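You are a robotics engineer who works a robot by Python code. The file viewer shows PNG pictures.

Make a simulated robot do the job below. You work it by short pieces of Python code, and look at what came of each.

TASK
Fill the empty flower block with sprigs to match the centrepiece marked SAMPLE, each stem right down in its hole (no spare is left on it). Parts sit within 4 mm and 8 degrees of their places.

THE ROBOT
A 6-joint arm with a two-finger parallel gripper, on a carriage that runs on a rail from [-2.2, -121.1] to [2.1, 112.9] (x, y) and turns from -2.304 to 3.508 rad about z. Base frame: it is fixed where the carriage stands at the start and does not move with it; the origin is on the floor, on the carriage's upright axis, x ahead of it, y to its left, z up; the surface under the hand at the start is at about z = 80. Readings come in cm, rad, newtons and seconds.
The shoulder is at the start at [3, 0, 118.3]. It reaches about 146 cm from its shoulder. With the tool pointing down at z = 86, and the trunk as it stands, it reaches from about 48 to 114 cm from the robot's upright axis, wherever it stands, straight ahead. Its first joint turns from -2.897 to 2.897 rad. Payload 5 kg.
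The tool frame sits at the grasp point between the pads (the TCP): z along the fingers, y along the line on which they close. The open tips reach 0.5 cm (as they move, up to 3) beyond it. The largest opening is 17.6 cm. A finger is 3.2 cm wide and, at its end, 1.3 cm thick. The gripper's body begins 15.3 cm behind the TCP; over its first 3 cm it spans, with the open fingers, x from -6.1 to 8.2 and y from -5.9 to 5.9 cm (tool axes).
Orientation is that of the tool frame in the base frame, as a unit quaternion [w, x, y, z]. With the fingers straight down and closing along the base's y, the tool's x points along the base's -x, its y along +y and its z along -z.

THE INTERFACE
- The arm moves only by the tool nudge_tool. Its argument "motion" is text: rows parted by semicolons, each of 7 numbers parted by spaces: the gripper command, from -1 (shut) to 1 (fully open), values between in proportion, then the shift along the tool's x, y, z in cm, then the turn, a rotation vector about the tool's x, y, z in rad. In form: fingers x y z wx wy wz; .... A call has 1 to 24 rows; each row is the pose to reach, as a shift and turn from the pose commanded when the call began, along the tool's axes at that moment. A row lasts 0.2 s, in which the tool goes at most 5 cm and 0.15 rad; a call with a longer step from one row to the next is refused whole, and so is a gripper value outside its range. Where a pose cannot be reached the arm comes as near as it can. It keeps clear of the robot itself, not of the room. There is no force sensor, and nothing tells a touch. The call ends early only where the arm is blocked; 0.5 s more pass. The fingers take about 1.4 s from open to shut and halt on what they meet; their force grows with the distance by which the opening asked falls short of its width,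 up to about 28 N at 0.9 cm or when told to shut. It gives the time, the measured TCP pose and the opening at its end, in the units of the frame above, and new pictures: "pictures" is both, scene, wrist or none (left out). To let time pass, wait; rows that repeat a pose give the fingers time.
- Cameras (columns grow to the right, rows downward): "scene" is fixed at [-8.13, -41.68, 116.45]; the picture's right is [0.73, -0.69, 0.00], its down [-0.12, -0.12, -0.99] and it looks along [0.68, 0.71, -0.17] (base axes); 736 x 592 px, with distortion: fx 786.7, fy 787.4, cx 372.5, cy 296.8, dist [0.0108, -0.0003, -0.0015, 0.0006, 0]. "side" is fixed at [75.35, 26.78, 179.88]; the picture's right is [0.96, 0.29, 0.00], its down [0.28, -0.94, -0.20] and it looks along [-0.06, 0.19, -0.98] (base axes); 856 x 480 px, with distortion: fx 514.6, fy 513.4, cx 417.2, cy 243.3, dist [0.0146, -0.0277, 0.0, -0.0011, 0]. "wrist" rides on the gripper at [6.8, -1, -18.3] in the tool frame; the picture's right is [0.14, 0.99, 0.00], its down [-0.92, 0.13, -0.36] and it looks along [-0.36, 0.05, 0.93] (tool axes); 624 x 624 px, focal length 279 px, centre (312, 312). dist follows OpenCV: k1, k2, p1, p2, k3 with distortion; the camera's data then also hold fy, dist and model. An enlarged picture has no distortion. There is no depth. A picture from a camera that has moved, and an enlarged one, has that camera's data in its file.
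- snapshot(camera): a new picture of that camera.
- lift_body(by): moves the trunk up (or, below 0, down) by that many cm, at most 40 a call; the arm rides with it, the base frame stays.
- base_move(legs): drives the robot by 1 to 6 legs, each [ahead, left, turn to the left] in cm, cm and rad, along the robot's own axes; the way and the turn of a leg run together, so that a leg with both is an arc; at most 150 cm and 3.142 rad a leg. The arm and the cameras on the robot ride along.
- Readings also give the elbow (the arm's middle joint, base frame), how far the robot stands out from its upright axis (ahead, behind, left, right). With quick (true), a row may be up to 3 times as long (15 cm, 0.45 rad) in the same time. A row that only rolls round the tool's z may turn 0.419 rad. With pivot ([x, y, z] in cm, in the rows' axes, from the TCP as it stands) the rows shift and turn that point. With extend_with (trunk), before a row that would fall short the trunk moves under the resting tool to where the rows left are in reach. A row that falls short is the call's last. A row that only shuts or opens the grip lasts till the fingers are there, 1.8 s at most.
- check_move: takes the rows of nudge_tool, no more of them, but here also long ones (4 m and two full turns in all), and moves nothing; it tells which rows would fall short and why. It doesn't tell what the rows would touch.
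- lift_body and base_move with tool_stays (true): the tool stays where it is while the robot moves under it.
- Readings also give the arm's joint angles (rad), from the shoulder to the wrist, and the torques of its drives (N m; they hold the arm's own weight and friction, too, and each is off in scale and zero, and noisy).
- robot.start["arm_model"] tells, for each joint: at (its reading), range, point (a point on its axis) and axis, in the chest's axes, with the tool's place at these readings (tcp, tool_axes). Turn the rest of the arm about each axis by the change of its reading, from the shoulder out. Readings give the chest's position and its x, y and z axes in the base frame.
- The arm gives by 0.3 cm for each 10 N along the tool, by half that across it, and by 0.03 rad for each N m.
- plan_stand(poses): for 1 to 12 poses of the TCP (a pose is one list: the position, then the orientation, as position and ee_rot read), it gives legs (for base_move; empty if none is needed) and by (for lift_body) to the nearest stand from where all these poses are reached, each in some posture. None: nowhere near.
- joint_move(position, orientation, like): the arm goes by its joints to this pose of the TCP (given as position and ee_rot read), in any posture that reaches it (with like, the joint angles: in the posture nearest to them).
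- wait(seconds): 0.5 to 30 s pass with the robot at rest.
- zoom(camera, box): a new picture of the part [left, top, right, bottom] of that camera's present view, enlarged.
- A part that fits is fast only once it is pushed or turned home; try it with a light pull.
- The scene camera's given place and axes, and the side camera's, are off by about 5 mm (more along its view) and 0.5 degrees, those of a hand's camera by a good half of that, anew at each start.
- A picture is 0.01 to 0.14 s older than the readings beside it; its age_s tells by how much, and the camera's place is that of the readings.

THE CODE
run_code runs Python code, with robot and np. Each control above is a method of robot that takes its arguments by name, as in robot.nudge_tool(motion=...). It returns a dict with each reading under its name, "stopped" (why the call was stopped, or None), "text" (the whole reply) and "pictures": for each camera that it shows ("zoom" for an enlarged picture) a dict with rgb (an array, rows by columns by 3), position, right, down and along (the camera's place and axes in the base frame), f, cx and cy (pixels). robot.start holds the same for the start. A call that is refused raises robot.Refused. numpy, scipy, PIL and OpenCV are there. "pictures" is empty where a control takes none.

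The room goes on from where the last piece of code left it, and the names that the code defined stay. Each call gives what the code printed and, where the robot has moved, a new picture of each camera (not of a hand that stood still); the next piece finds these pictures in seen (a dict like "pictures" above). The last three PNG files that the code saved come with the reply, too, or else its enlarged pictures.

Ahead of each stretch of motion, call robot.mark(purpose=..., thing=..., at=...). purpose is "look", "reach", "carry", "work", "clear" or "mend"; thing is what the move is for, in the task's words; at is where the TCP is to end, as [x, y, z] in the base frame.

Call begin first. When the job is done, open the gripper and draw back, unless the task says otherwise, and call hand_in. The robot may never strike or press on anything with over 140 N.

Request:
begin()

```text
The code runs in /workdir/runs/start0.
t: 0.0
position: [70.25, 11.56, 107.78]
ee_rot: [0.0, -0.001, 1.0, 0.0]
grip_width: 17.59
joint angles: [-0.169, 0.482, 0.0, 1.95, 0.0, 0.71, 0.169]
joint torques: [-0.71, -52.43, -2.1, -19.32, -0.22, -1.06, -0.13]
elbow: [36.72, 5.8, 173.81]
trunk travel left (down, up): [-15.0, 20.0]
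robot x, y, heading: [0.05, -0.04, -0.003]
stands out: [76.6, 24.7, 136.1, 144.3]
chest position: [-0.05, 0.06, 118.34]
chest axes: [[1.0, 0.0, 0.0], [0.0, 1.0, 0.0], [0.0, 0.0, 1.0]]
at 0 s; pictures: scene, wrist, side
```

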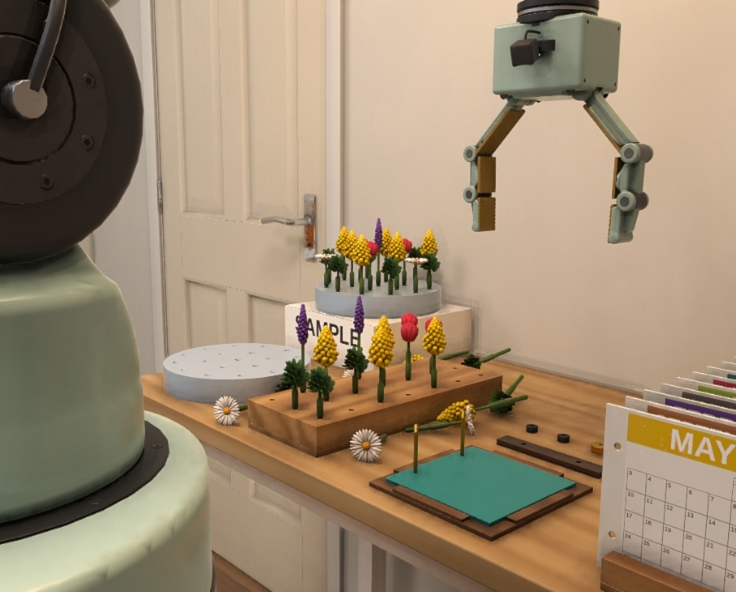

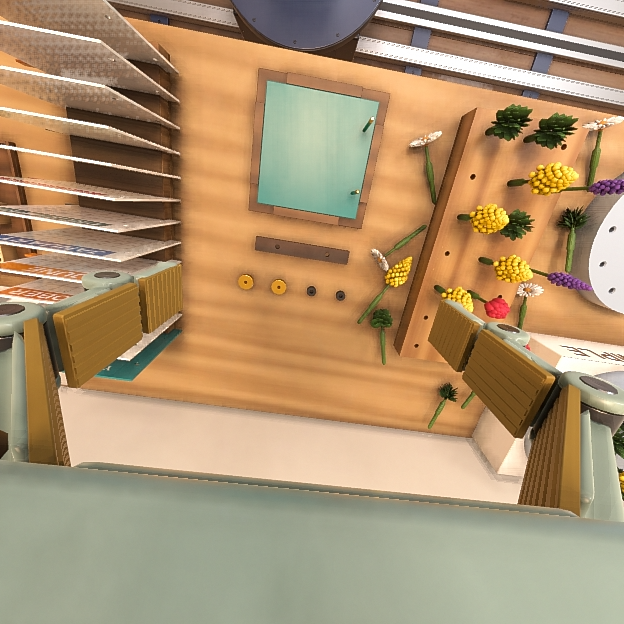

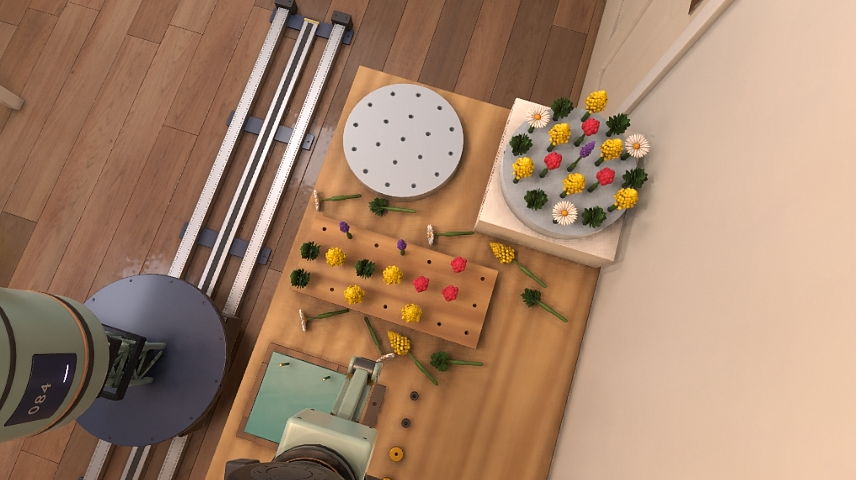

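```python
print(robot.start.keys())
print(robot.start['text'])
print(robot.start['arm_model'])
for k,v in robot.start['pictures'].items():
    print(k,{a:b for a,b in v.items() if a!='rgb'})
from PIL import Image
import cv2
def sv(p,name):
    Image.fromarray(p['rgb'] if isinstance(p,dict) else p).save(name)
z1=robot.zoom(camera='side',box=[490,80,670,260])['pictures']['zoom']
z2=robot.zoom(camera='side',box=[330,70,480,220])['pictures']['zoom']
z3=robot.zoom(camera='side',box=[280,170,580,400])['pictures']['zoom']
for z in (z1,z2,z3): print(z['rgb'].shape,{a:b for a,b in z.items() if a!='rgb'})
sv(z1,'z1.png');sv(z2,'z2.png');sv(z3,'z3.png')
```

```text
dict_keys(['stopped', 'text', 't', 'position', 'ee_rot', 'grip_width', 'joint angles', 'joint torques', 'elbow', 'trunk travel left (down, up)', 'robot x, y, heading', 'stands out', 'chest position', 'chest axes', 'pictures', 'arm_model'])
t: 0.0
position: [70.25, 11.56, 107.78]
ee_rot: [0.0, -0.001, 1.0, 0.0]
grip_width: 17.59
joint angles: [-0.169, 0.482, 0.0, 1.95, 0.0, 0.71, 0.169]
joint torques: [-0.71, -52.43, -2.1, -19.32, -0.22, -1.06, -0.13]
elbow: [36.72, 5.8, 173.81]
trunk travel left (down, up): [-15.0, 20.0]
robot x, y, heading: [0.05, -0.04, -0.003]
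stands out: [76.6, 24.7, 136.1, 144.3]
chest position: [-0.05, 0.06, 118.34]
chest axes: [[1.0, 0.0, 0.0], [0.0, 1.0, 0.0], [0.0, 0.0, 1.0]]
{'at': [-0.16947, 0.48206, 0.0, 1.94866, 0.0, 0.7107, 0.16947], 'range': [[-2.86234, 2.86234], [-1.46608, 2.05949], [0.0, 0.0], [0.03491, 2.56563], [-2.86234, 2.86234], [-2.00713, 2.00713], [-3.00197, 3.00197]], 'point': [[3.0, 0.0, -17.8], [3.0, 0.0, 0.0], [11.91, 1.52, 17.27], [36.62, 5.75, 55.47], [49.66, 7.99, 47.0], [70.23, 11.51, 22.75], [70.23, 11.51, 15.75]], 'axis': [[0.0, 0.0, -1.0], [-0.1687, 0.9857, 0.0], [0.0, 0.0, 0.0], [-0.1687, 0.9857, 0.0], [0.6431, 0.1101, -0.7579], [-0.1687, 0.9857, 0.0], [0.0001, 0.0, -1.0]], 'slides': [False, False, False, False, False, False, False], 'tcp': [70.23, 11.51, -10.55], 'tool_axes': [[-1.0, -0.0001, -0.0001], [-0.0001, 1.0, 0.0], [0.0001, 0.0, -1.0]]}
scene {'position': array([ -8.13, -41.68, 116.45]), 'right': array([ 0.7251, -0.6886,  0.    ]), 'down': array([-0.1184, -0.1247, -0.9851]), 'along': array([ 0.6784,  0.7143, -0.1719]), 'f': 786.7, 'cx': 372.5, 'cy': 296.8, 'fy': 787.4, 'dist': array([ 0.0108, -0.0003, -0.0015,  0.0006,  0.    ]), 'model': 'radial', 'age_s': 0.079}
wrist {'position': array([ 63.32,  10.58, 126.01]), 'right': array([-1.377e-01,  9.905e-01,  8.000e-04]), 'down': array([0.9228, 0.128 , 0.3634]), 'along': array([ 0.3598,  0.0508, -0.9317]), 'f': 278.8, 'cx': 312.0, 'cy': 312.0, 'age_s': 0.054}
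side {'position': array([ 75.35,  26.78, 179.88]), 'right': array([0.9583, 0.2858, 0.    ]), 'down': array([ 0.2802, -0.9397, -0.196 ]), 'along': array([-0.056 ,  0.1878, -0.9806]), 'f': 514.6, 'cx': 417.2, 'cy': 243.3, 'fy': 513.4, 'dist': array([ 0.0146, -0.0277,  0.    , -0.0011,  0.    ]), 'model': 'radial', 'age_s': 0.103}
(479, 856, 3) {'position': array([ 75.35,  26.78, 179.88]), 'right': array([0.9583, 0.2858, 0.    ]), 'down': array([ 0.2802, -0.9397, -0.196 ]), 'along': array([-0.056 ,  0.1878, -0.9806]), 'f': 1367.4, 'cx': -4.7, 'cy': 434.5, 'age_s': 0.103}
(479, 856, 3) {'position': array([ 75.35,  26.78, 179.88]), 'right': array([0.9583, 0.2858, 0.    ]), 'down': array([ 0.2802, -0.9397, -0.196 ]), 'along': array([-0.056 ,  0.1878, -0.9806]), 'f': 1642.3, 'cx': 466.6, 'cy': 553.6, 'age_s': 0.103}
(479, 856, 3) {'position': array([ 75.35,  26.78, 179.88]), 'right': array([0.9583, 0.2858, 0.    ]), 'down': array([ 0.2802, -0.9397, -0.196 ]), 'along': array([-0.056 ,  0.1878, -0.9806]), 'f': 1070.1, 'cx': 401.1, 'cy': 152.7, 'age_s': 0.103}
at 0 s; pictures: z1.png, z2.png, z3.png
```

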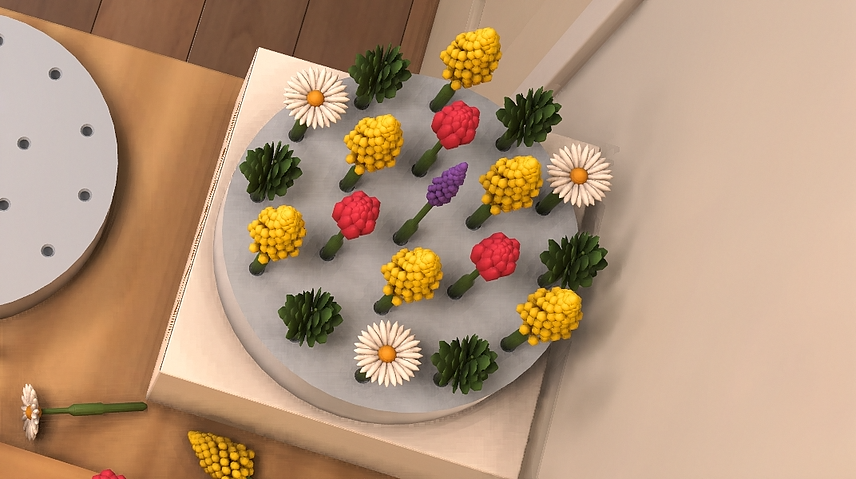

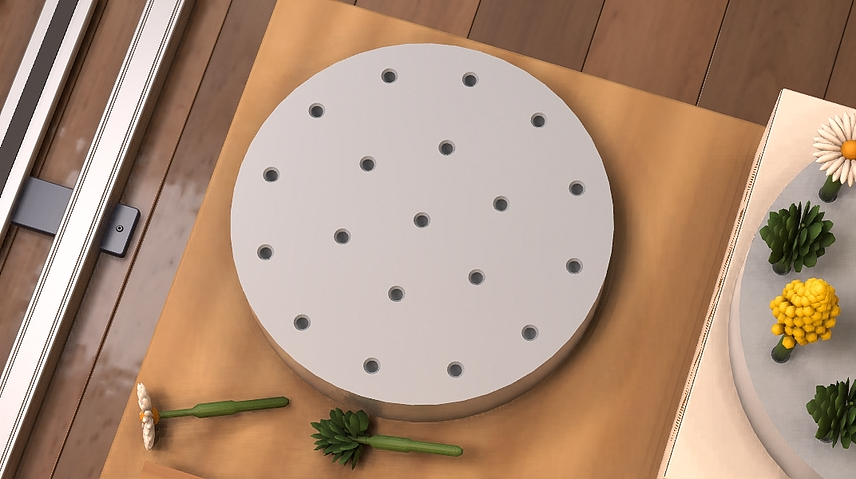

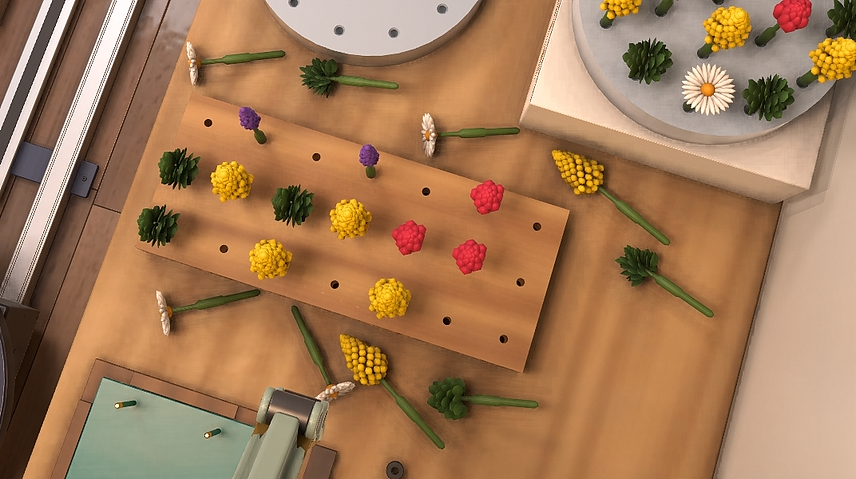

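```python
Z={}
def zoom(cam,box,name=None):
    p=robot.zoom(camera=cam,box=[int(b) for b in box])['pictures']['zoom']
    if name: sv(p,name+'.png'); Z[name]=p
    return p
Z['z1']=z1;Z['z2']=z2;Z['z3']=z3
zoom('scene',[300,205,455,330],'s1')
zoom('scene',[260,280,460,440],'s2')
zoom('scene',[150,310,320,445],'s3')
```

```text
at 0 s; pictures: s1.png, s2.png, s3.png
```

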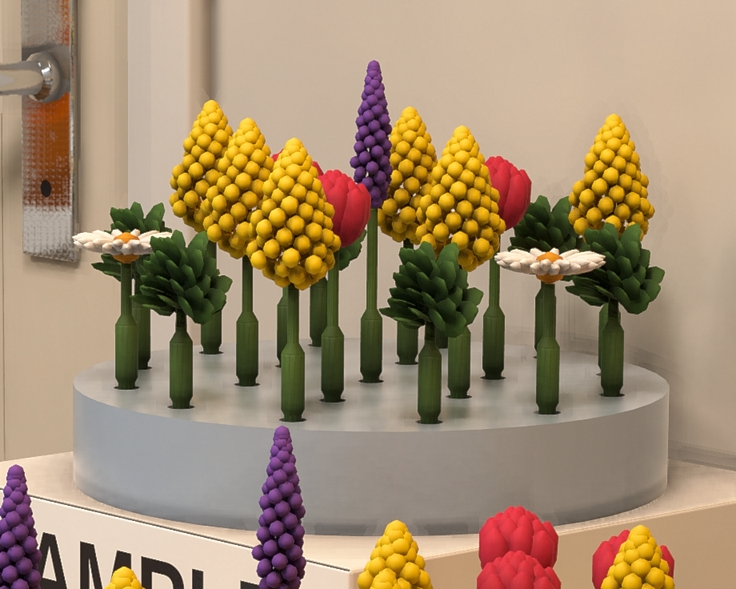

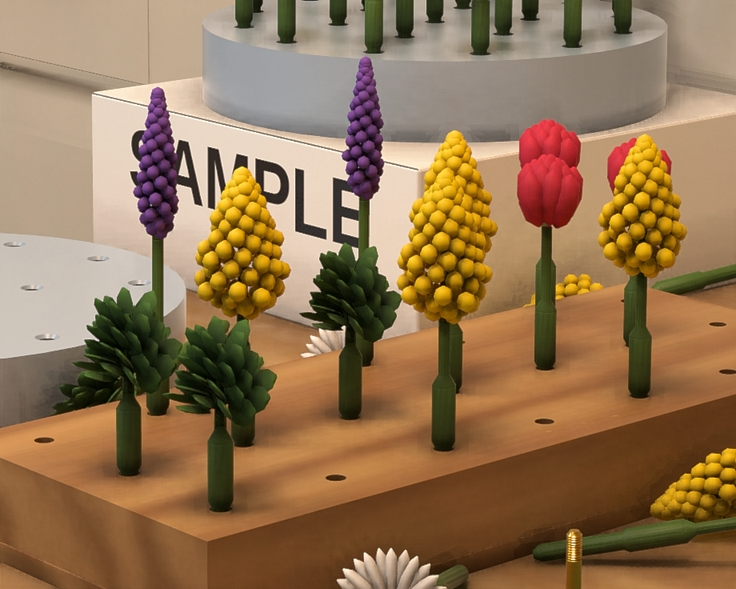

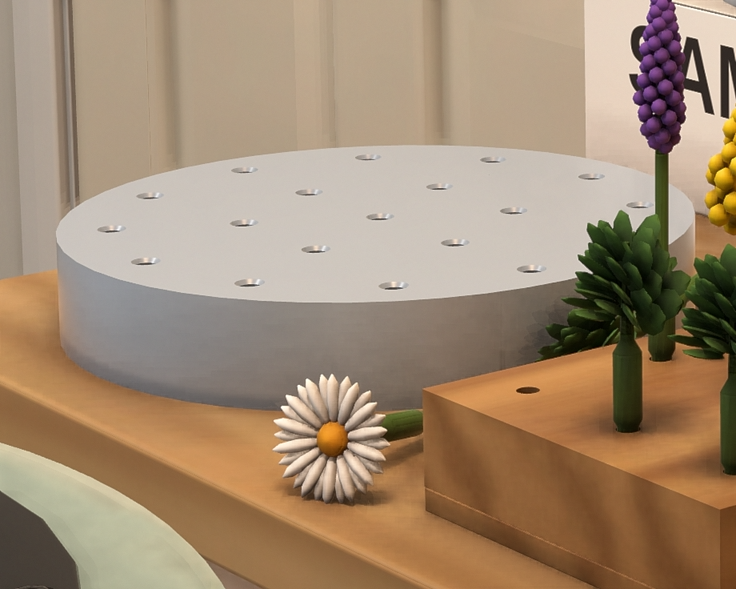

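```python
zoom('side',[300,180,443,260],'t1')
zoom('side',[420,210,580,330],'t2')
zoom('side',[290,295,490,395],'t3')
```

```text
at 0 s; pictures: t1.png, t2.png, t3.png
```

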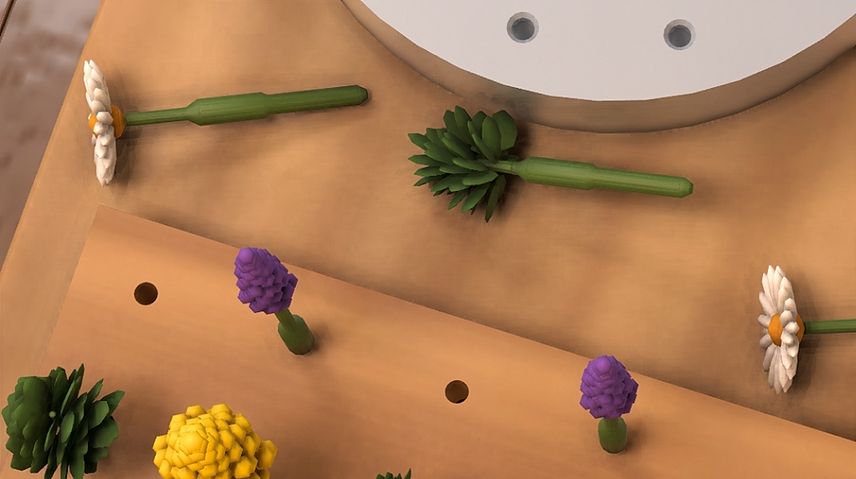

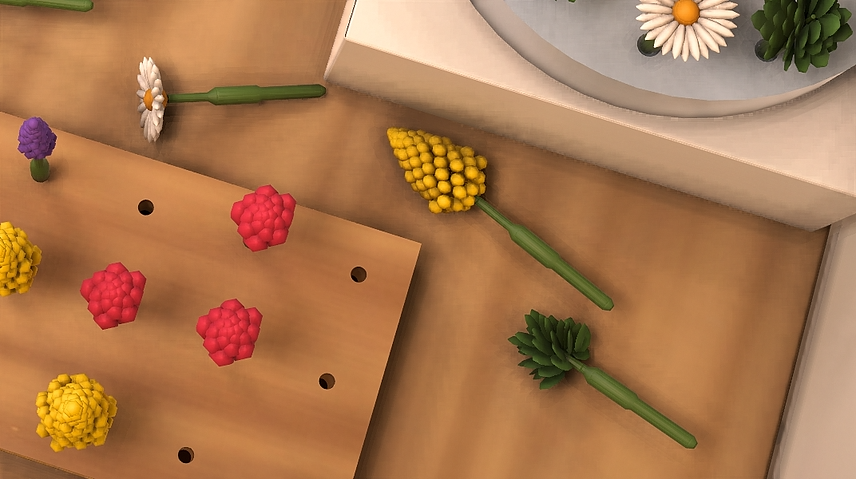

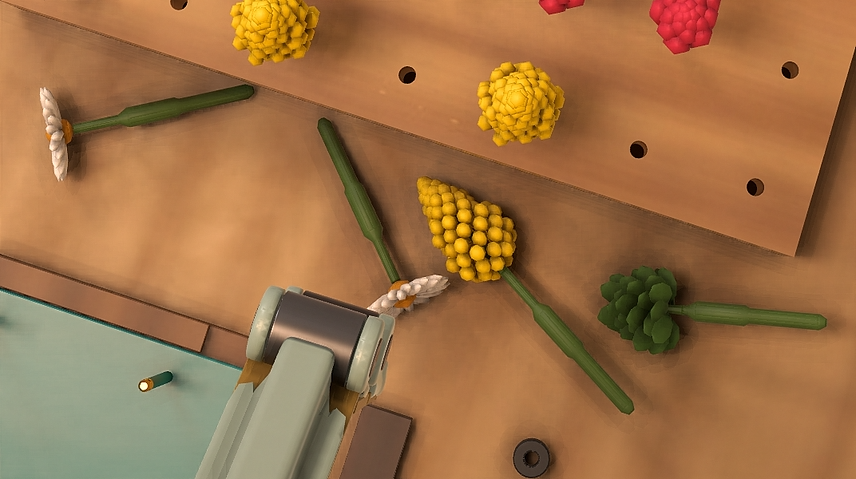

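```python
zoom('scene',[340,360,540,480],'u1')
zoom('scene',[400,320,530,420],'u2')
zoom('wrist',[340,90,624,374],'u3')
```

```text
at 0 s; pictures: u1.png, u2.png, u3.png
```

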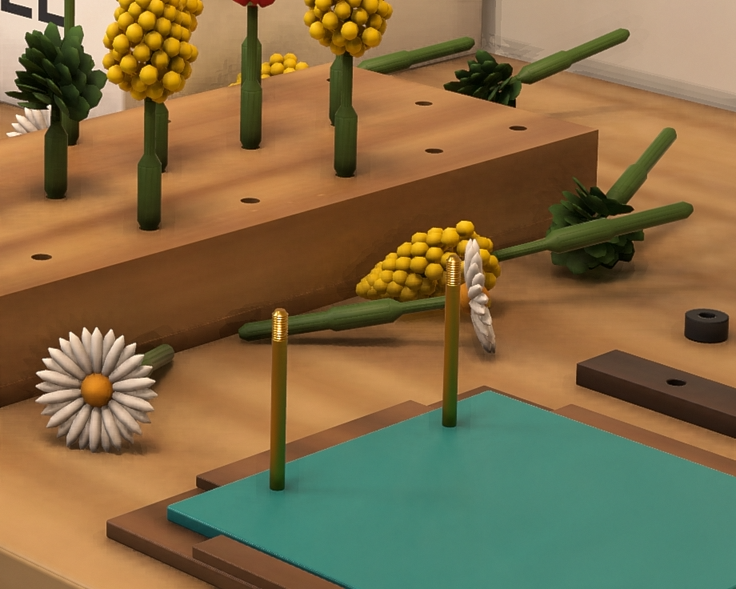

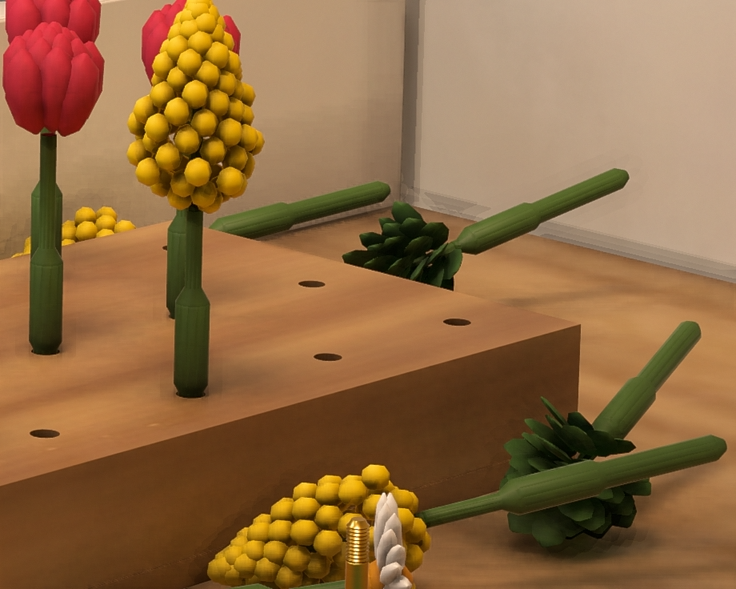

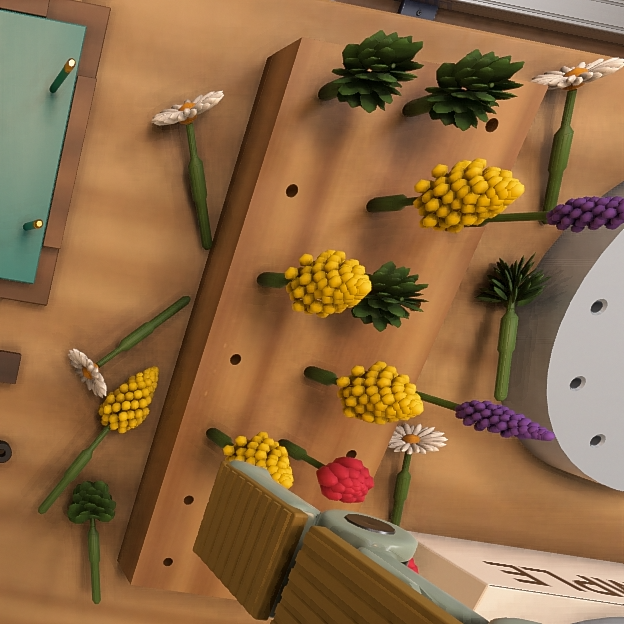

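```python
from scipy.spatial.transform import Rotation as Rot
from scipy.optimize import least_squares
np.set_printoptions(precision=3,suppress=True,linewidth=160)
def camR(p):
    R=np.array([p['right'],p['down'],p['along']],float).T
    U,S,Vt=np.linalg.svd(R); return U@Vt
def ray0(p,uv):
    d=np.array([(uv[0]-p['cx'])/p['f'],(uv[1]-p['cy'])/p.get('fy',p['f']),1.])
    if 'dist' in p:
        K=np.array([[p['f'],0,p['cx']],[0,p['fy'],p['cy']],[0,0,1]])
        q=cv2.undistortPoints(np.array([[uv]],float),K,np.array(p['dist']))[0,0]; d=np.array([q[0],q[1],1.])
    d=camR(p)@d
    return np.array(p['position'],float),d/np.linalg.norm(d)
def tri_rays(rs):
    A=np.zeros((3,3));b=np.zeros(3)
    for o,d in rs:
        M=np.eye(3)-np.outer(d,d);A+=M;b+=M@o
    X=np.linalg.solve(A,b)
    return X,[float(np.linalg.norm(np.cross(X-o,d))) for o,d in rs]
def onz(r,z):
    o,d=r; return o+d*(z-o[2])/d[2]
side_h=[(421,219),(501,203),(446,147),(367,163),(342,236),(396,293),(476,277)]
scene_h=[(379,216),(439,186),(309,192),(244,222),(315,249),(454,242),(513,210)]
for a,b in zip(side_h,scene_h):
    print(tri_rays([ray0(Z['z2'],a),ray0(Z['s3'],b)]))
zoom('scene',[450,70,670,255],'g1')
zoom('side',[270,345,420,480],'g2')
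zoom('wrist',[0,230,240,470],'g3')
```

```text
(array([61.495, 64.157, 84.452]), [0.4063330394708733, 0.40633303947087457])
(array([65.92 , 66.592, 84.412]), [0.40349635902239495, 0.403496359022362])
(array([61.616, 69.145, 84.468]), [0.4202392560872654, 0.4202392560872546])
(array([57.224, 66.713, 84.515]), [0.40962618125572176, 0.40962618125570976])
(array([57.136, 61.73 , 84.44 ]), [0.37730996431559394, 0.37730996431559094])
(array([61.405, 59.146, 84.41 ]), [0.38637095883210476, 0.3863709588320861])
(array([65.796, 61.536, 84.394]), [0.38740935632429335, 0.3874093563243007])
at 0 s; pictures: g1.png, g2.png, g3.png
```

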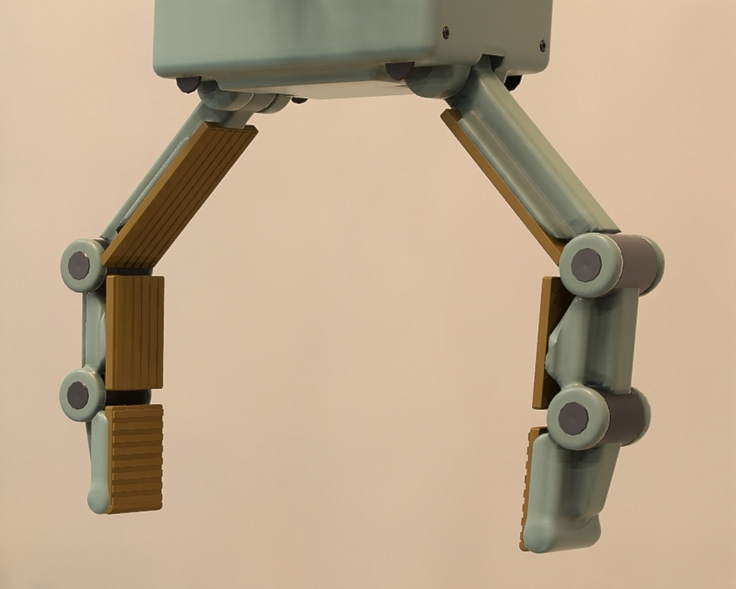

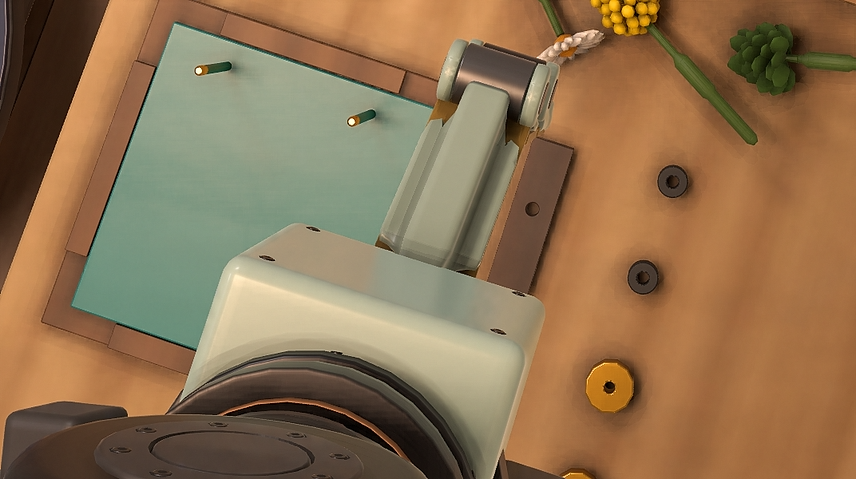

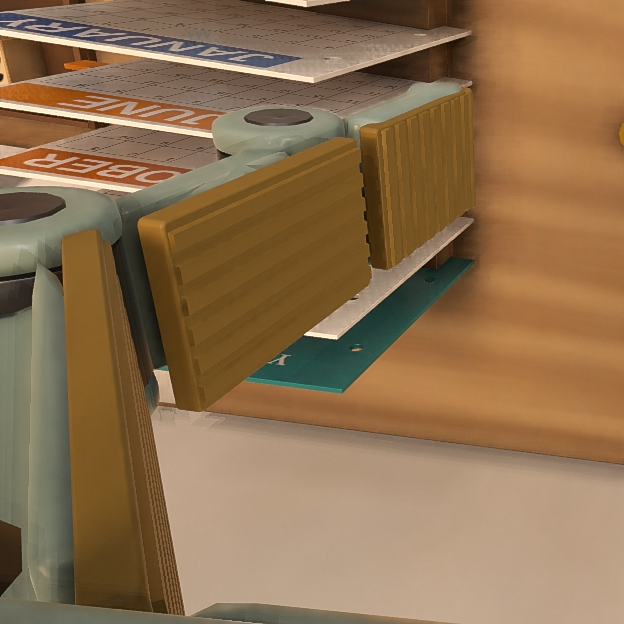

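```python
from scipy import ndimage as ndi
from PIL import ImageDraw
CORR={k:np.zeros(6) for k in ('scene','side','wrist')}
def pose_c(p,cam,corr=None):
    c=(CORR if corr is None else corr)[cam]; R=camR(p)
    return np.array(p['position'],float)+R@c[:3], R@Rot.from_rotvec(c[3:]).as_matrix()
def proj(p,X,corr=None):
    o,R=pose_c(p,p['cam'],corr); q=(np.asarray(X,float)-o)@R
    x=q[...,0]/q[...,2];y=q[...,1]/q[...,2]
    if 'dist' in p:
        k1,k2,p1,p2,k3=p['dist'];r2=x*x+y*y;s=1+k1*r2+k2*r2*r2+k3*r2**3
        x,y=x*s+2*p1*x*y+p2*(r2+2*x*x),y*s+p1*(r2+2*y*y)+2*p2*x*y
    return np.stack([x*p['f']+p['cx']-.5,y*p.get('fy',p['f'])+p['cy']-.5],-1)
def ray(p,uv):
    o0,d=ray0(p,(uv[0]+.5,uv[1]+.5)); o,R=pose_c(p,p['cam'])
    return o,R@(camR(p).T@d)
def zoom(cam,box,name=None):
    p=dict(robot.zoom(camera=cam,box=[int(round(b)) for b in box])['pictures']['zoom']); p['cam']=cam
    if name: sv(p,name+'.png'); Z[name]=p
    return p
for k in Z: Z[k]=dict(Z[k]); Z[k]['cam']={'z':'side','s':'scene','t':'side'}.get(k[0])
for k,c in dict(u1='scene',u2='scene',u3='wrist',g1='scene',g2='side',g3='wrist').items(): Z[k]['cam']=c
FULL={k:dict(v,cam=k) for k,v in robot.start['pictures'].items()}
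SZ={'scene':(736,592),'side':(856,480),'wrist':(624,624)}
def zoom_at(cam,X,mag=6,name=None):
    W,H=SZ[cam]; u,v=proj(FULL[cam],X); w,h=W/mag,H/mag
    l=min(max(u-w/2,0),W-w);t=min(max(v-h/2,0),H-h)
    return zoom(cam,[l,t,l+w,t+h],name)
def samp(p,X):
    uv=proj(p,X); im=p['rgb'].astype(np.float32)
    sh=uv.shape[:-1]; uv=uv.reshape(-1,2)
    out=np.stack([ndi.map_coordinates(im[...,c],[uv[:,1],uv[:,0]],order=1,mode='constant') for c in range(3)],-1)
    return out.reshape(sh+(3,))
def ortho(p,C,half,n=120):
    g=np.linspace(-half,half,n); xx,yy=np.meshgrid(g,-g)
    return samp(p,np.stack([C[0]+xx,C[1]+yy,0*xx+C[2]],-1))
def sheet(ims,cols,name):
    h=max(i.shape[0] for i in ims);w=max(i.shape[1] for i in ims);rows=(len(ims)+cols-1)//cols
    S=np.zeros((rows*h,cols*w,3),np.uint8)
    for k,i in enumerate(ims): S[k//cols*h:k//cols*h+i.shape[0],k%cols*w:k%cols*w+i.shape[1]]=np.clip(i,0,255)
    sv(S,name)
bh_side=side_h+[(576,187),(538,120),(469,79),(389,75),(316,110),(271,174),(265,252),(302,322),(371,366),(455,369),(529,332),(573,266)]
BH0=np.array([onz(ray(Z['z2'],a),84.45) for a in bh_side])
print(np.c_[BH0,np.hypot(*(BH0-BH0[0])[:,:2].T),np.degrees(np.arctan2(*(BH0-BH0[0])[:,1::-1].T))])
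rk_side=[(208,123),(316,156),(425,191),(537,226),(520,282),(223,248),(334,284),(446,320),(504,339)]
print(tri_rays([ray(Z['z3'],(208,123)),ray(Z['s3'],(527,390))]))
print(tri_rays([ray(Z['z3'],(504,339)),ray(Z['u2'],(457,322))]))
print(tri_rays([ray(Z['z3'],(504,339)),ray(Z['u3'],(168,562))]))
print(tri_rays([ray(Z['z3'],(208,123)),ray(Z['u3'],(491,124))]))
```

```text
[[  61.216   64.429   84.45     0.       0.   ]
 [  65.654   66.851   84.45     5.057   28.621]
 [  61.321   69.439   84.45     5.011   88.795]
 [  56.919   67.012   84.45     5.013  148.986]
 [  56.874   61.972   84.45     4.989 -150.495]
 [  61.15    59.386   84.45     5.043  -90.746]
 [  65.547   61.776   84.45     5.08   -31.488]
 [  69.814   69.194   84.45     9.831   28.997]
 [  66.314   72.819   84.45     9.817   58.713]
 [  61.386   74.245   84.45     9.818   89.008]
 [  56.484   73.068   84.45     9.85   118.708]
 [  52.802   69.493   84.45     9.82   148.957]
 [  51.421   64.609   84.45     9.796  178.946]
 [  52.648   59.622   84.45     9.824 -150.707]
 [  56.205   55.968   84.45     9.833 -120.637]
 [  61.067   54.497   84.45     9.933  -90.858]
 [  66.003   55.771   84.45     9.893  -61.063]
 [  69.646   59.31    84.45     9.863  -31.266]
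 [  71.052   64.161   84.45     9.84    -1.56 ]]
(array([52.493, 42.42 , 84.439]), [0.3182391321586589, 0.3182391321586542])
(array([83.613, 31.391, 84.086]), [0.30666072610079725, 0.30666072610078926])
(array([83.499, 31.647, 83.414]), [0.027518097983989936, 0.027518097983992667])
(array([51.886, 42.79 , 83.502]), [0.12531126761682085, 0.12531126761681272])
at 0 s; pictures: none, as the robot has not moved
```

```python
def fit_circle(p,C,r0,search=0.9,sign=1,rr=0.14,show=None):
    # circle of about radius r0 in the plane z=C[2]; darker inside (sign=1). returns centre, radius, rms
    C=np.array(C,float); n=141; half=search+r0+0.3
    O=ortho(p,C,half,n).mean(-1); s=2*half/(n-1)
    g=np.linspace(-half,half,n); xx,yy=np.meshgrid(g,-g); r=np.hypot(xx,yy)
    kin=(r<r0*0.95).astype(float);kin/=kin.sum(); kout=((r>r0*1.05)&(r<r0*1.5)).astype(float);kout/=kout.sum()
    S=sign*cv2.filter2D(O.astype(np.float32),-1,(kout-kin).astype(np.float32),borderType=cv2.BORDER_REPLICATE); S[r>search]=-1e9
    i,j=np.unravel_index(np.argmax(S),S.shape); c=C+np.array([xx[i,j],yy[i,j],0]); rad=r0
    a=np.linspace(0,2*np.pi,72,endpoint=False); D=np.stack([np.cos(a),np.sin(a),0*a],-1)
    for it in range(3):
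        rs=np.linspace(rad-rr,rad+rr,41)
        V=samp(p,c+D[:,None,:]*rs[None,:,None])
        G=np.linalg.norm(ndi.gaussian_filter1d(V,2.0,axis=1,order=1,mode='nearest'),axis=-1)
        k=np.argmax(G[:,2:-2],1)+2; w=G[np.arange(72),k]; P=c+D*rs[k][:,None]
        w=np.sqrt(np.minimum(w/np.median(w),1))
        f=least_squares(lambda x:w*(np.hypot(P[:,0]-x[0],P[:,1]-x[1])-x[2]),[c[0],c[1],rad],loss='cauchy',f_scale=0.02)
        c=np.array([f.x[0],f.x[1],C[2]]);rad=f.x[2]; rr=max(rr*0.7,0.07)
    if show is not None:
        I=np.ascontiguousarray(ortho(p,c,0.9,120).astype(np.uint8)); cv2.circle(I,(int(59.5*16),int(59.5*16)),int(rad/1.8*119*16),(255,0,0),1,cv2.LINE_AA,4); show.append(I)
    return c,rad,float(np.sqrt(np.mean(f.fun**2)))
OBS=[]  # (point name, picture meta, uv, sigma px)
def meta(p): return {k:v for k,v in p.items() if k!='rgb'}
def addobs(name,p,uv,sig=1.0): OBS.append((name,meta(p),np.array(uv,float),sig))
ims=[]; tmp={}
for i,h in enumerate(BH0):
    p=zoom_at('side',h); c,r,e=fit_circle(p,h,0.52,0.4,show=ims); tmp[('B%d'%i,'side')]=(p,c,r,e)
for i,h in enumerate(BH0):
    h2=h+np.array([0.55,-0.55,0]); p=zoom_at('scene',h2); c,r,e=fit_circle(p,h2,0.52,0.9,show=ims); tmp[('B%d'%i,'scene')]=(p,c,r,e)
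for k,v in tmp.items(): print(k,v[1],round(v[2],3),round(v[3],3))
sheet(ims,10,'a.png')
```

```text
('B0', 'side') [61.196 64.415 84.45 ] 0.477 0.027
('B1', 'side') [65.578 66.84  84.45 ] 0.472 0.024
('B2', 'side') [61.281 69.438 84.45 ] 0.475 0.025
('B3', 'side') [56.89 67.01 84.45] 0.479 0.025
('B4', 'side') [56.815 61.997 84.45 ] 0.481 0.027
('B5', 'side') [61.088 59.375 84.45 ] 0.47 0.025
('B6', 'side') [65.478 61.803 84.45 ] 0.468 0.025
('B7', 'side') [69.794 69.159 84.45 ] 0.467 0.024
('B8', 'side') [66.261 72.837 84.45 ] 0.469 0.024
('B9', 'side') [61.372 74.27  84.45 ] 0.48 0.024
('B10', 'side') [56.437 73.064 84.45 ] 0.486 0.025
('B11', 'side') [52.769 69.529 84.45 ] 0.488 0.025
('B12', 'side') [51.35  64.606 84.45 ] 0.483 0.027
('B13', 'side') [52.587 59.653 84.45 ] 0.483 0.026
('B14', 'side') [56.109 55.975 84.45 ] 0.473 0.028
('B15', 'side') [60.996 54.521 84.45 ] 0.463 0.026
('B16', 'side') [65.938 55.756 84.45 ] 0.464 0.026
('B17', 'side') [69.604 59.298 84.45 ] 0.462 0.027
('B18', 'side') [71.01  64.199 84.45 ] 0.461 0.025
('B0', 'scene') [61.471 63.366 84.45 ] 0.515 0.021
('B1', 'scene') [65.799 65.698 84.45 ] 0.517 0.021
('B2', 'scene') [61.614 68.409 84.45 ] 0.519 0.022
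('B3', 'scene') [57.28  66.062 84.45 ] 0.516 0.02
('B4', 'scene') [57.132 61.009 84.45 ] 0.518 0.021
('B5', 'scene') [61.306 58.309 84.45 ] 0.515 0.02
('B6', 'scene') [65.645 60.653 84.45 ] 0.517 0.02
('B7', 'scene') [69.928 67.921 84.45 ] 0.516 0.022
('B8', 'scene') [66.526 71.715 84.45 ] 0.515 0.023
('B9', 'scene') [61.757 73.261 84.45 ] 0.519 0.025
('B10', 'scene') [56.791 72.167 84.45 ] 0.433 0.027
('B11', 'scene') [53.175 68.725 84.45 ] 0.438 0.031
('B12', 'scene') [51.721 63.812 84.45 ] 0.428 0.039
('B13', 'scene') [52.903 58.803 84.45 ] 0.45 0.03
('B14', 'scene') [56.405 54.996 84.45 ] 0.52 0.02
('B15', 'scene') [61.176 53.47  84.45 ] 0.518 0.019
('B16', 'scene') [66.15  55.968 84.45 ] 0.505 0.034
('B17', 'scene') [71.125 58.323 84.45 ] 0.444 0.035
('B18', 'scene') [71.072 62.933 84.45 ] 0.516 0.02
at 0 s; pictures: a.png
```

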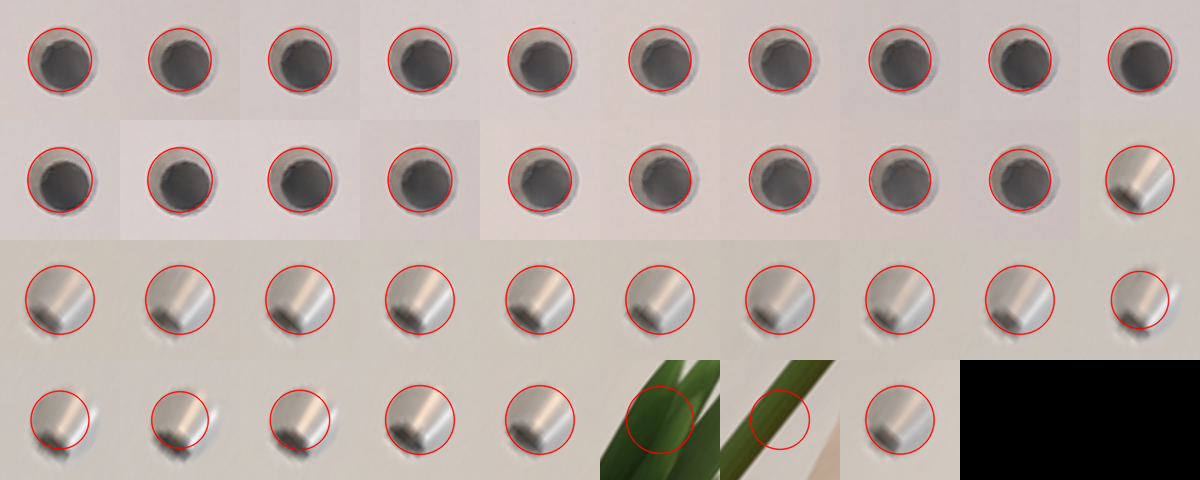

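```python
def fit_rim(p,C,r0,rr=0.13,show=None,cap=3.0):
    # outer rim: capped gradient, hough-like with fixed radius range
    c=np.array(C,float); a=np.linspace(0,2*np.pi,90,endpoint=False); D=np.stack([np.cos(a),np.sin(a),0*a],-1); rad=r0
    for it in range(4):
        rs=np.linspace(rad-rr,rad+rr+0.12,61)
        V=samp(p,c+D[:,None,:]*rs[None,:,None]); V=ndi.gaussian_filter1d(V,1.0,axis=0,mode='wrap')
        bg=V[:,-8:].mean(1,keepdims=True)
        dv=ndi.gaussian_filter1d(np.linalg.norm(V-bg,axis=-1),1.0,axis=1,mode='nearest')
        ins=(rs>rad-0.10)&(rs<rad-0.03)
        lev=dv[:,ins].mean(1); re=np.zeros(90)
        for k in range(90):
            idx=np.nonzero(dv[k]>max(lev[k]*0.5,5))[0]; re[k]=rs[idx[-1]] if len(idx) else rs[0]
        w=np.clip((lev-6)/12,0.02,1); P=c+D*re[:,None]
        f=least_squares(lambda x:w*(np.hypot(P[:,0]-x[0],P[:,1]-x[1])-x[2]),[c[0],c[1],rad],loss='cauchy',f_scale=0.015)
        c=np.array([f.x[0],f.x[1],C[2]]);rad=f.x[2]
    if show is not None:
        I=np.ascontiguousarray(ortho(p,c,0.9,120).astype(np.uint8)); cv2.circle(I,(int(59.5*16),int(59.5*16)),int(rad/1.8*119*16),(255,0,0),1,cv2.LINE_AA,4); show.append(I)
    return c,rad,float(np.sqrt(np.mean(f.fun**2)))
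ims=[];res={}
for (n,cam),(p,c,r,e) in tmp.items():
    if cam=='scene' and n in('B16','B17'): continue
    c,r,e=fit_rim(p,c+(np.array([0.04,-0.02,0]) if cam=='side' else 0),0.52,show=ims); res[(n,cam)]=(p,c,r,e); print(n,cam,c,round(r,3),round(e,3))
RH0=np.array([onz(ray(Z['z3'],a),84.0) for a in rk_side])
for i,h in enumerate(RH0):
    for cam,off,s in (('side',[0,0,0],0.4),('scene',[0.9,0.3,0],1.4),('wrist',[0,-0.2,0],0.7)):
        h2=h+off; p=zoom_at(cam,h2); c,r,e=fit_circle(p,h2,0.38,s); c,r,e=fit_rim(p,c,0.38,show=ims); res[('R%d'%i,cam)]=(p,c,r,e); print(len(ims)-1,i,cam,c,round(r,3),round(e,3))
for i in (14,15,16,17,13,5):
    h2=BH0[i]+[0,-0.4,0]
    if proj(FULL['wrist'],h2)[0]>620: continue
    p=zoom_at('wrist',h2); c,r,e=fit_circle(p,h2,0.5,1.0); c,r,e=fit_rim(p,c,0.52,show=ims); res[('B%d'%i,'wrist')]=(p,c,r,e); print(len(ims)-1,i,'wrist',c,round(r,3),round(e,3))
sheet(ims,9,'a.png')
```

```text
B0 side [61.252 64.403 84.45 ] 0.519 0.004
B1 side [65.643 66.833 84.45 ] 0.518 0.004
B2 side [61.341 69.438 84.45 ] 0.518 0.011
B3 side [56.946 67.008 84.45 ] 0.517 0.011
B4 side [56.858 61.965 84.45 ] 0.518 0.005
B5 side [61.156 59.373 84.45 ] 0.519 0.004
B6 side [65.549 61.803 84.45 ] 0.519 0.004
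B7 side [69.864 69.164 84.45 ] 0.518 0.006
B8 side [66.329 72.849 84.45 ] 0.517 0.009
B9 side [61.43  74.268 84.45 ] 0.517 0.01
B10 side [56.479 73.05  84.45 ] 0.515 0.014
B11 side [52.811 69.51  84.45 ] 0.517 0.012
B12 side [51.404 64.601 84.45 ] 0.518 0.006
B13 side [52.635 59.637 84.45 ] 0.516 0.007
B14 side [56.171 55.964 84.45 ] 0.519 0.004
B15 side [61.071 54.538 84.45 ] 0.519 0.003
B16 side [66.011 55.761 84.45 ] 0.519 0.003
B17 side [69.679 59.297 84.45 ] 0.518 0.004
B18 side [71.088 64.208 84.45 ] 0.518 0.004
B0 scene [61.476 63.366 84.45 ] 0.517 0.01
B1 scene [65.804 65.702 84.45 ] 0.521 0.01
B2 scene [61.617 68.41  84.45 ] 0.522 0.011
B3 scene [57.282 66.06  84.45 ] 0.52 0.011
B4 scene [57.135 61.006 84.45 ] 0.518 0.012
B5 scene [61.314 58.307 84.45 ] 0.516 0.01
B6 scene [65.645 60.646 84.45 ] 0.519 0.008
B7 scene [69.935 67.925 84.45 ] 0.521 0.011
B8 scene [66.525 71.706 84.45 ] 0.524 0.012
B9 scene [61.76  73.252 84.45 ] 0.526 0.012
B10 scene [56.889 72.138 84.45 ] 0.521 0.012
B11 scene [53.259 68.675 84.45 ] 0.521 0.011
B12 scene [51.801 63.758 84.45 ] 0.517 0.013
B13 scene [52.97  58.758 84.45 ] 0.516 0.012
B14 scene [56.411 55.003 84.45 ] 0.518 0.01
B15 scene [61.18  53.474 84.45 ] 0.518 0.009
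B18 scene [71.075 62.927 84.45 ] 0.518 0.009
36 0 side [52.087 42.75  84.   ] 0.371 0.003
37 0 scene [53.417 43.154 84.   ] 0.363 0.005
38 0 wrist [51.925 42.471 84.   ] 0.37 0.054
39 1 side [62.583 42.541 84.   ] 0.372 0.003
40 1 scene [63.656 42.871 84.   ] 0.58 0.058
41 1 wrist [62.289 41.968 84.   ] 0.68 0.096
42 2 side [73.071 42.34  84.   ] 0.368 0.003
43 2 scene [74.889 43.484 84.   ] 0.541 0.078
44 2 wrist [72.938 42.027 84.   ] 0.369 0.024
45 3 side [83.557 42.131 84.   ] 0.37 0.003
46 3 scene [85.523 42.583 84.   ] 0.541 0.074
47 3 wrist [84.227 41.988 84.   ] 0.39 0.046
48 4 side [83.451 36.895 84.   ] 0.371 0.003
49 4 scene [84.246 36.656 84.   ] 0.363 0.005
50 4 wrist [83.945 36.557 84.   ] 0.439 0.026
51 5 side [57.139 32.157 84.   ] 0.372 0.003
52 5 scene [58.304 32.33  84.   ] 0.36 0.006
53 5 wrist [56.981 31.84  84.   ] 0.369 0.003
54 6 side [67.626 31.95  84.   ] 0.37 0.003
55 6 scene [68.657 31.958 84.   ] 0.361 0.005
56 6 wrist [67.482 31.623 84.   ] 0.368 0.003
57 7 side [78.109 31.755 84.   ] 0.371 0.003
58 7 scene [78.961 31.582 84.   ] 0.361 0.004
59 7 wrist [77.968 31.406 84.   ] 0.366 0.003
60 8 side [83.351 31.652 84.   ] 0.37 0.003
61 8 scene [84.085 31.386 84.   ] 0.362 0.005
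62 8 wrist [83.207 31.297 84.   ] 0.366 0.003
63 15 wrist [60.885 53.881 84.45 ] 0.514 0.009
64 16 wrist [65.798 55.086 84.45 ] 0.513 0.012
65 17 wrist [69.451 58.597 84.45 ] 0.515 0.01
at 0 s; pictures: a.png
```

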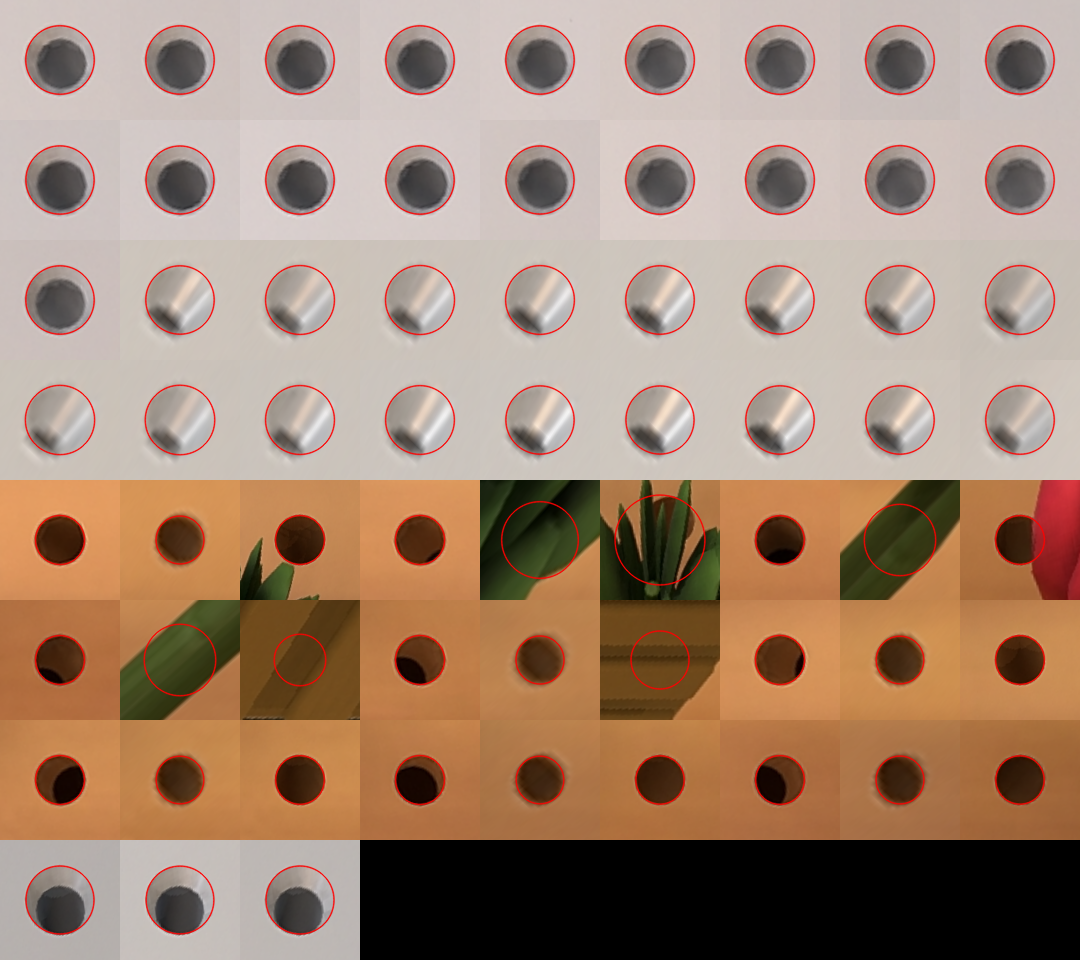

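```python
bad={('R1','scene'),('R1','wrist'),('R2','scene'),('R3','scene'),('R3','wrist'),('R4','wrist')}
OBS=[]
for k,(p,c,r,e) in res.items():
    if k in bad: continue
    addobs(k[0],p,proj(p,c),0.5)
RIDX={0:(0,2),1:(2,2),2:(4,2),3:(6,2),4:(6,1),5:(1,0),6:(3,0),7:(5,0),8:(6,0)}
def bhole(i,G):
    if i==0: return np.array(G[:3])
    if i<=6: a=G[3]+np.radians(30+60*(i-1)); r=G[4]
    else: a=G[3]+np.radians(30+30*(i-7)); r=G[5]
    return np.array([G[0]+r*np.cos(a),G[1]+r*np.sin(a),G[2]])
def rhole(i,j,G):
    c,s=np.cos(G[9]),np.sin(G[9]); return np.array([G[6]+c*i*G[10]-s*j*G[10],G[7]+s*i*G[10]+c*j*G[10],G[8]])
GEO=np.array([61.3,64.2,84.3,-0.02,5.0,9.8, 51.9,32.2,83.8,-0.02,5.24])
def pt(name,G):
    if name[0]=='B': return bhole(int(name[1:]),G)
    if name[0]=='R': return rhole(*RIDX[int(name[1:])],G)
def BA(verbose=True):
    global GEO
    def un(x): return {'scene':x[:6],'side':x[6:12],'wrist':x[12:18]},x[18:29]
    def f(x):
        C,G=un(x); r=[]
        for n,p,uv,s in OBS: r+=list((proj(p,pt(n,G),C)-uv)/s)
        for k,(a,b) in dict(scene=(.4,.006),side=(.4,.006),wrist=(.2,.004)).items(): r+=list(C[k][:3]/np.array([a,a,a*1.6]))+list(C[k][3:]/b)
        return np.array(r)
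    s=least_squares(f,np.r_[CORR['scene'],CORR['side'],CORR['wrist'],GEO],x_scale='jac')
    C,G=un(s.x); CORR.update({k:v.copy() for k,v in C.items()}); GEO=G.copy()
    sd=np.sqrt(np.diag(np.linalg.inv(s.jac.T@s.jac)))
    if verbose:
        print('rms',np.sqrt(np.mean(s.fun[:-18]**2)),'max',np.abs(s.fun[:-18]).max()); 
        for k in CORR: print(k,CORR[k][:3],np.degrees(CORR[k][3:]))
        print(GEO,'\n sd',sd[18:])
    return s
s=BA()
```

```text
rms 0.17965591053460112 max 0.5773269814158084
scene [-0.246  0.088 -0.186] [ 0.099 -0.056 -0.436]
side [-0.218  0.083  0.357] [-0.328 -0.024 -0.016]
wrist [-0.013  0.121 -0.036] [-0.106 -0.133 -0.092]
[61.231 63.581 84.398 -0.019  4.993  9.788 52.038 31.592 84.486 -0.019  5.193] 
 sd [0.238 0.35  0.341 0.003 0.029 0.056 0.199 0.212 0.339 0.002 0.029]
at 0 s; pictures: none, as the robot has not moved
```

```python
def unit(v): v=np.asarray(v,float); return v/np.linalg.norm(v)
def strip(p,A,u,s0,s1,hw,ppc=50,grid=True,axis=False):
    o,R=pose_c(p,p['cam']); u=unit(u); w=unit(np.cross(A-o,u))
    ss=np.arange(s1,s0,-1/ppc); ws=np.arange(-hw,hw+1e-6,1/ppc)
    I=np.ascontiguousarray(samp(p,A+ss[:,None,None]*u+ws[None,:,None]*w).astype(np.uint8))
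    if grid:
        for s in range(int(np.ceil(s0)),int(s1)+1):
            y=int(round((s1-s)*ppc)); cv2.line(I,(0,y),(14,y),(0,0,255),1); cv2.putText(I,str(s),(16,y+4),0,0.4,(0,0,255),1)
            for t in range(-int(hw),int(hw)+1): cv2.circle(I,(int(round((t+hw)*ppc)),y),1,(0,255,255),-1)
    if axis: cv2.line(I,(int(round(hw*ppc)),0),(int(round(hw*ppc)),I.shape[0]),(255,255,255),1)
    return I
UP=np.array([0,0,1.])
RACK={'G1':(0,0),'G2':(0,1),'Y1':(1,1),'P1':(1,2),'Y2':(2,0),'G3':(2,1),'Y3':(3,1),'P2':(3,2),'Y4':(4,0),'R1':(4,1),'R2':(5,1),'R3':(5,2)}
ims=[]
for n in ('G1','G2','Y1','P1','Y4','R1'):
    A=rhole(*RACK[n],GEO); p=zoom_at('scene',A+[0,0,6],4.5); ims.append(strip(p,A,UP,-1,13.5,2.6))
sheet(ims,6,'a.png')
# sample
print(tri_rays([ray(Z['z1'],(400,238)),ray(Z['s1'],(371,381))]))
print(tri_rays([ray(Z['z1'],(447,163+0)),ray(Z['s1'],(374,61))]))
print(tri_rays([ray(Z['z1'],(362,376)),ray(Z['s1'],(547,412))]))
```

```text
(array([92.19 , 62.987, 93.361]), [0.0025355899805186645, 0.002535589980485004])
(array([ 91.369,  62.512, 106.126]), [0.27360668999022253, 0.2736066899902055])
(array([91.992, 53.174, 93.378]), [0.017965388879886808, 0.01796538887986045])
at 0 s; pictures: a.png
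```

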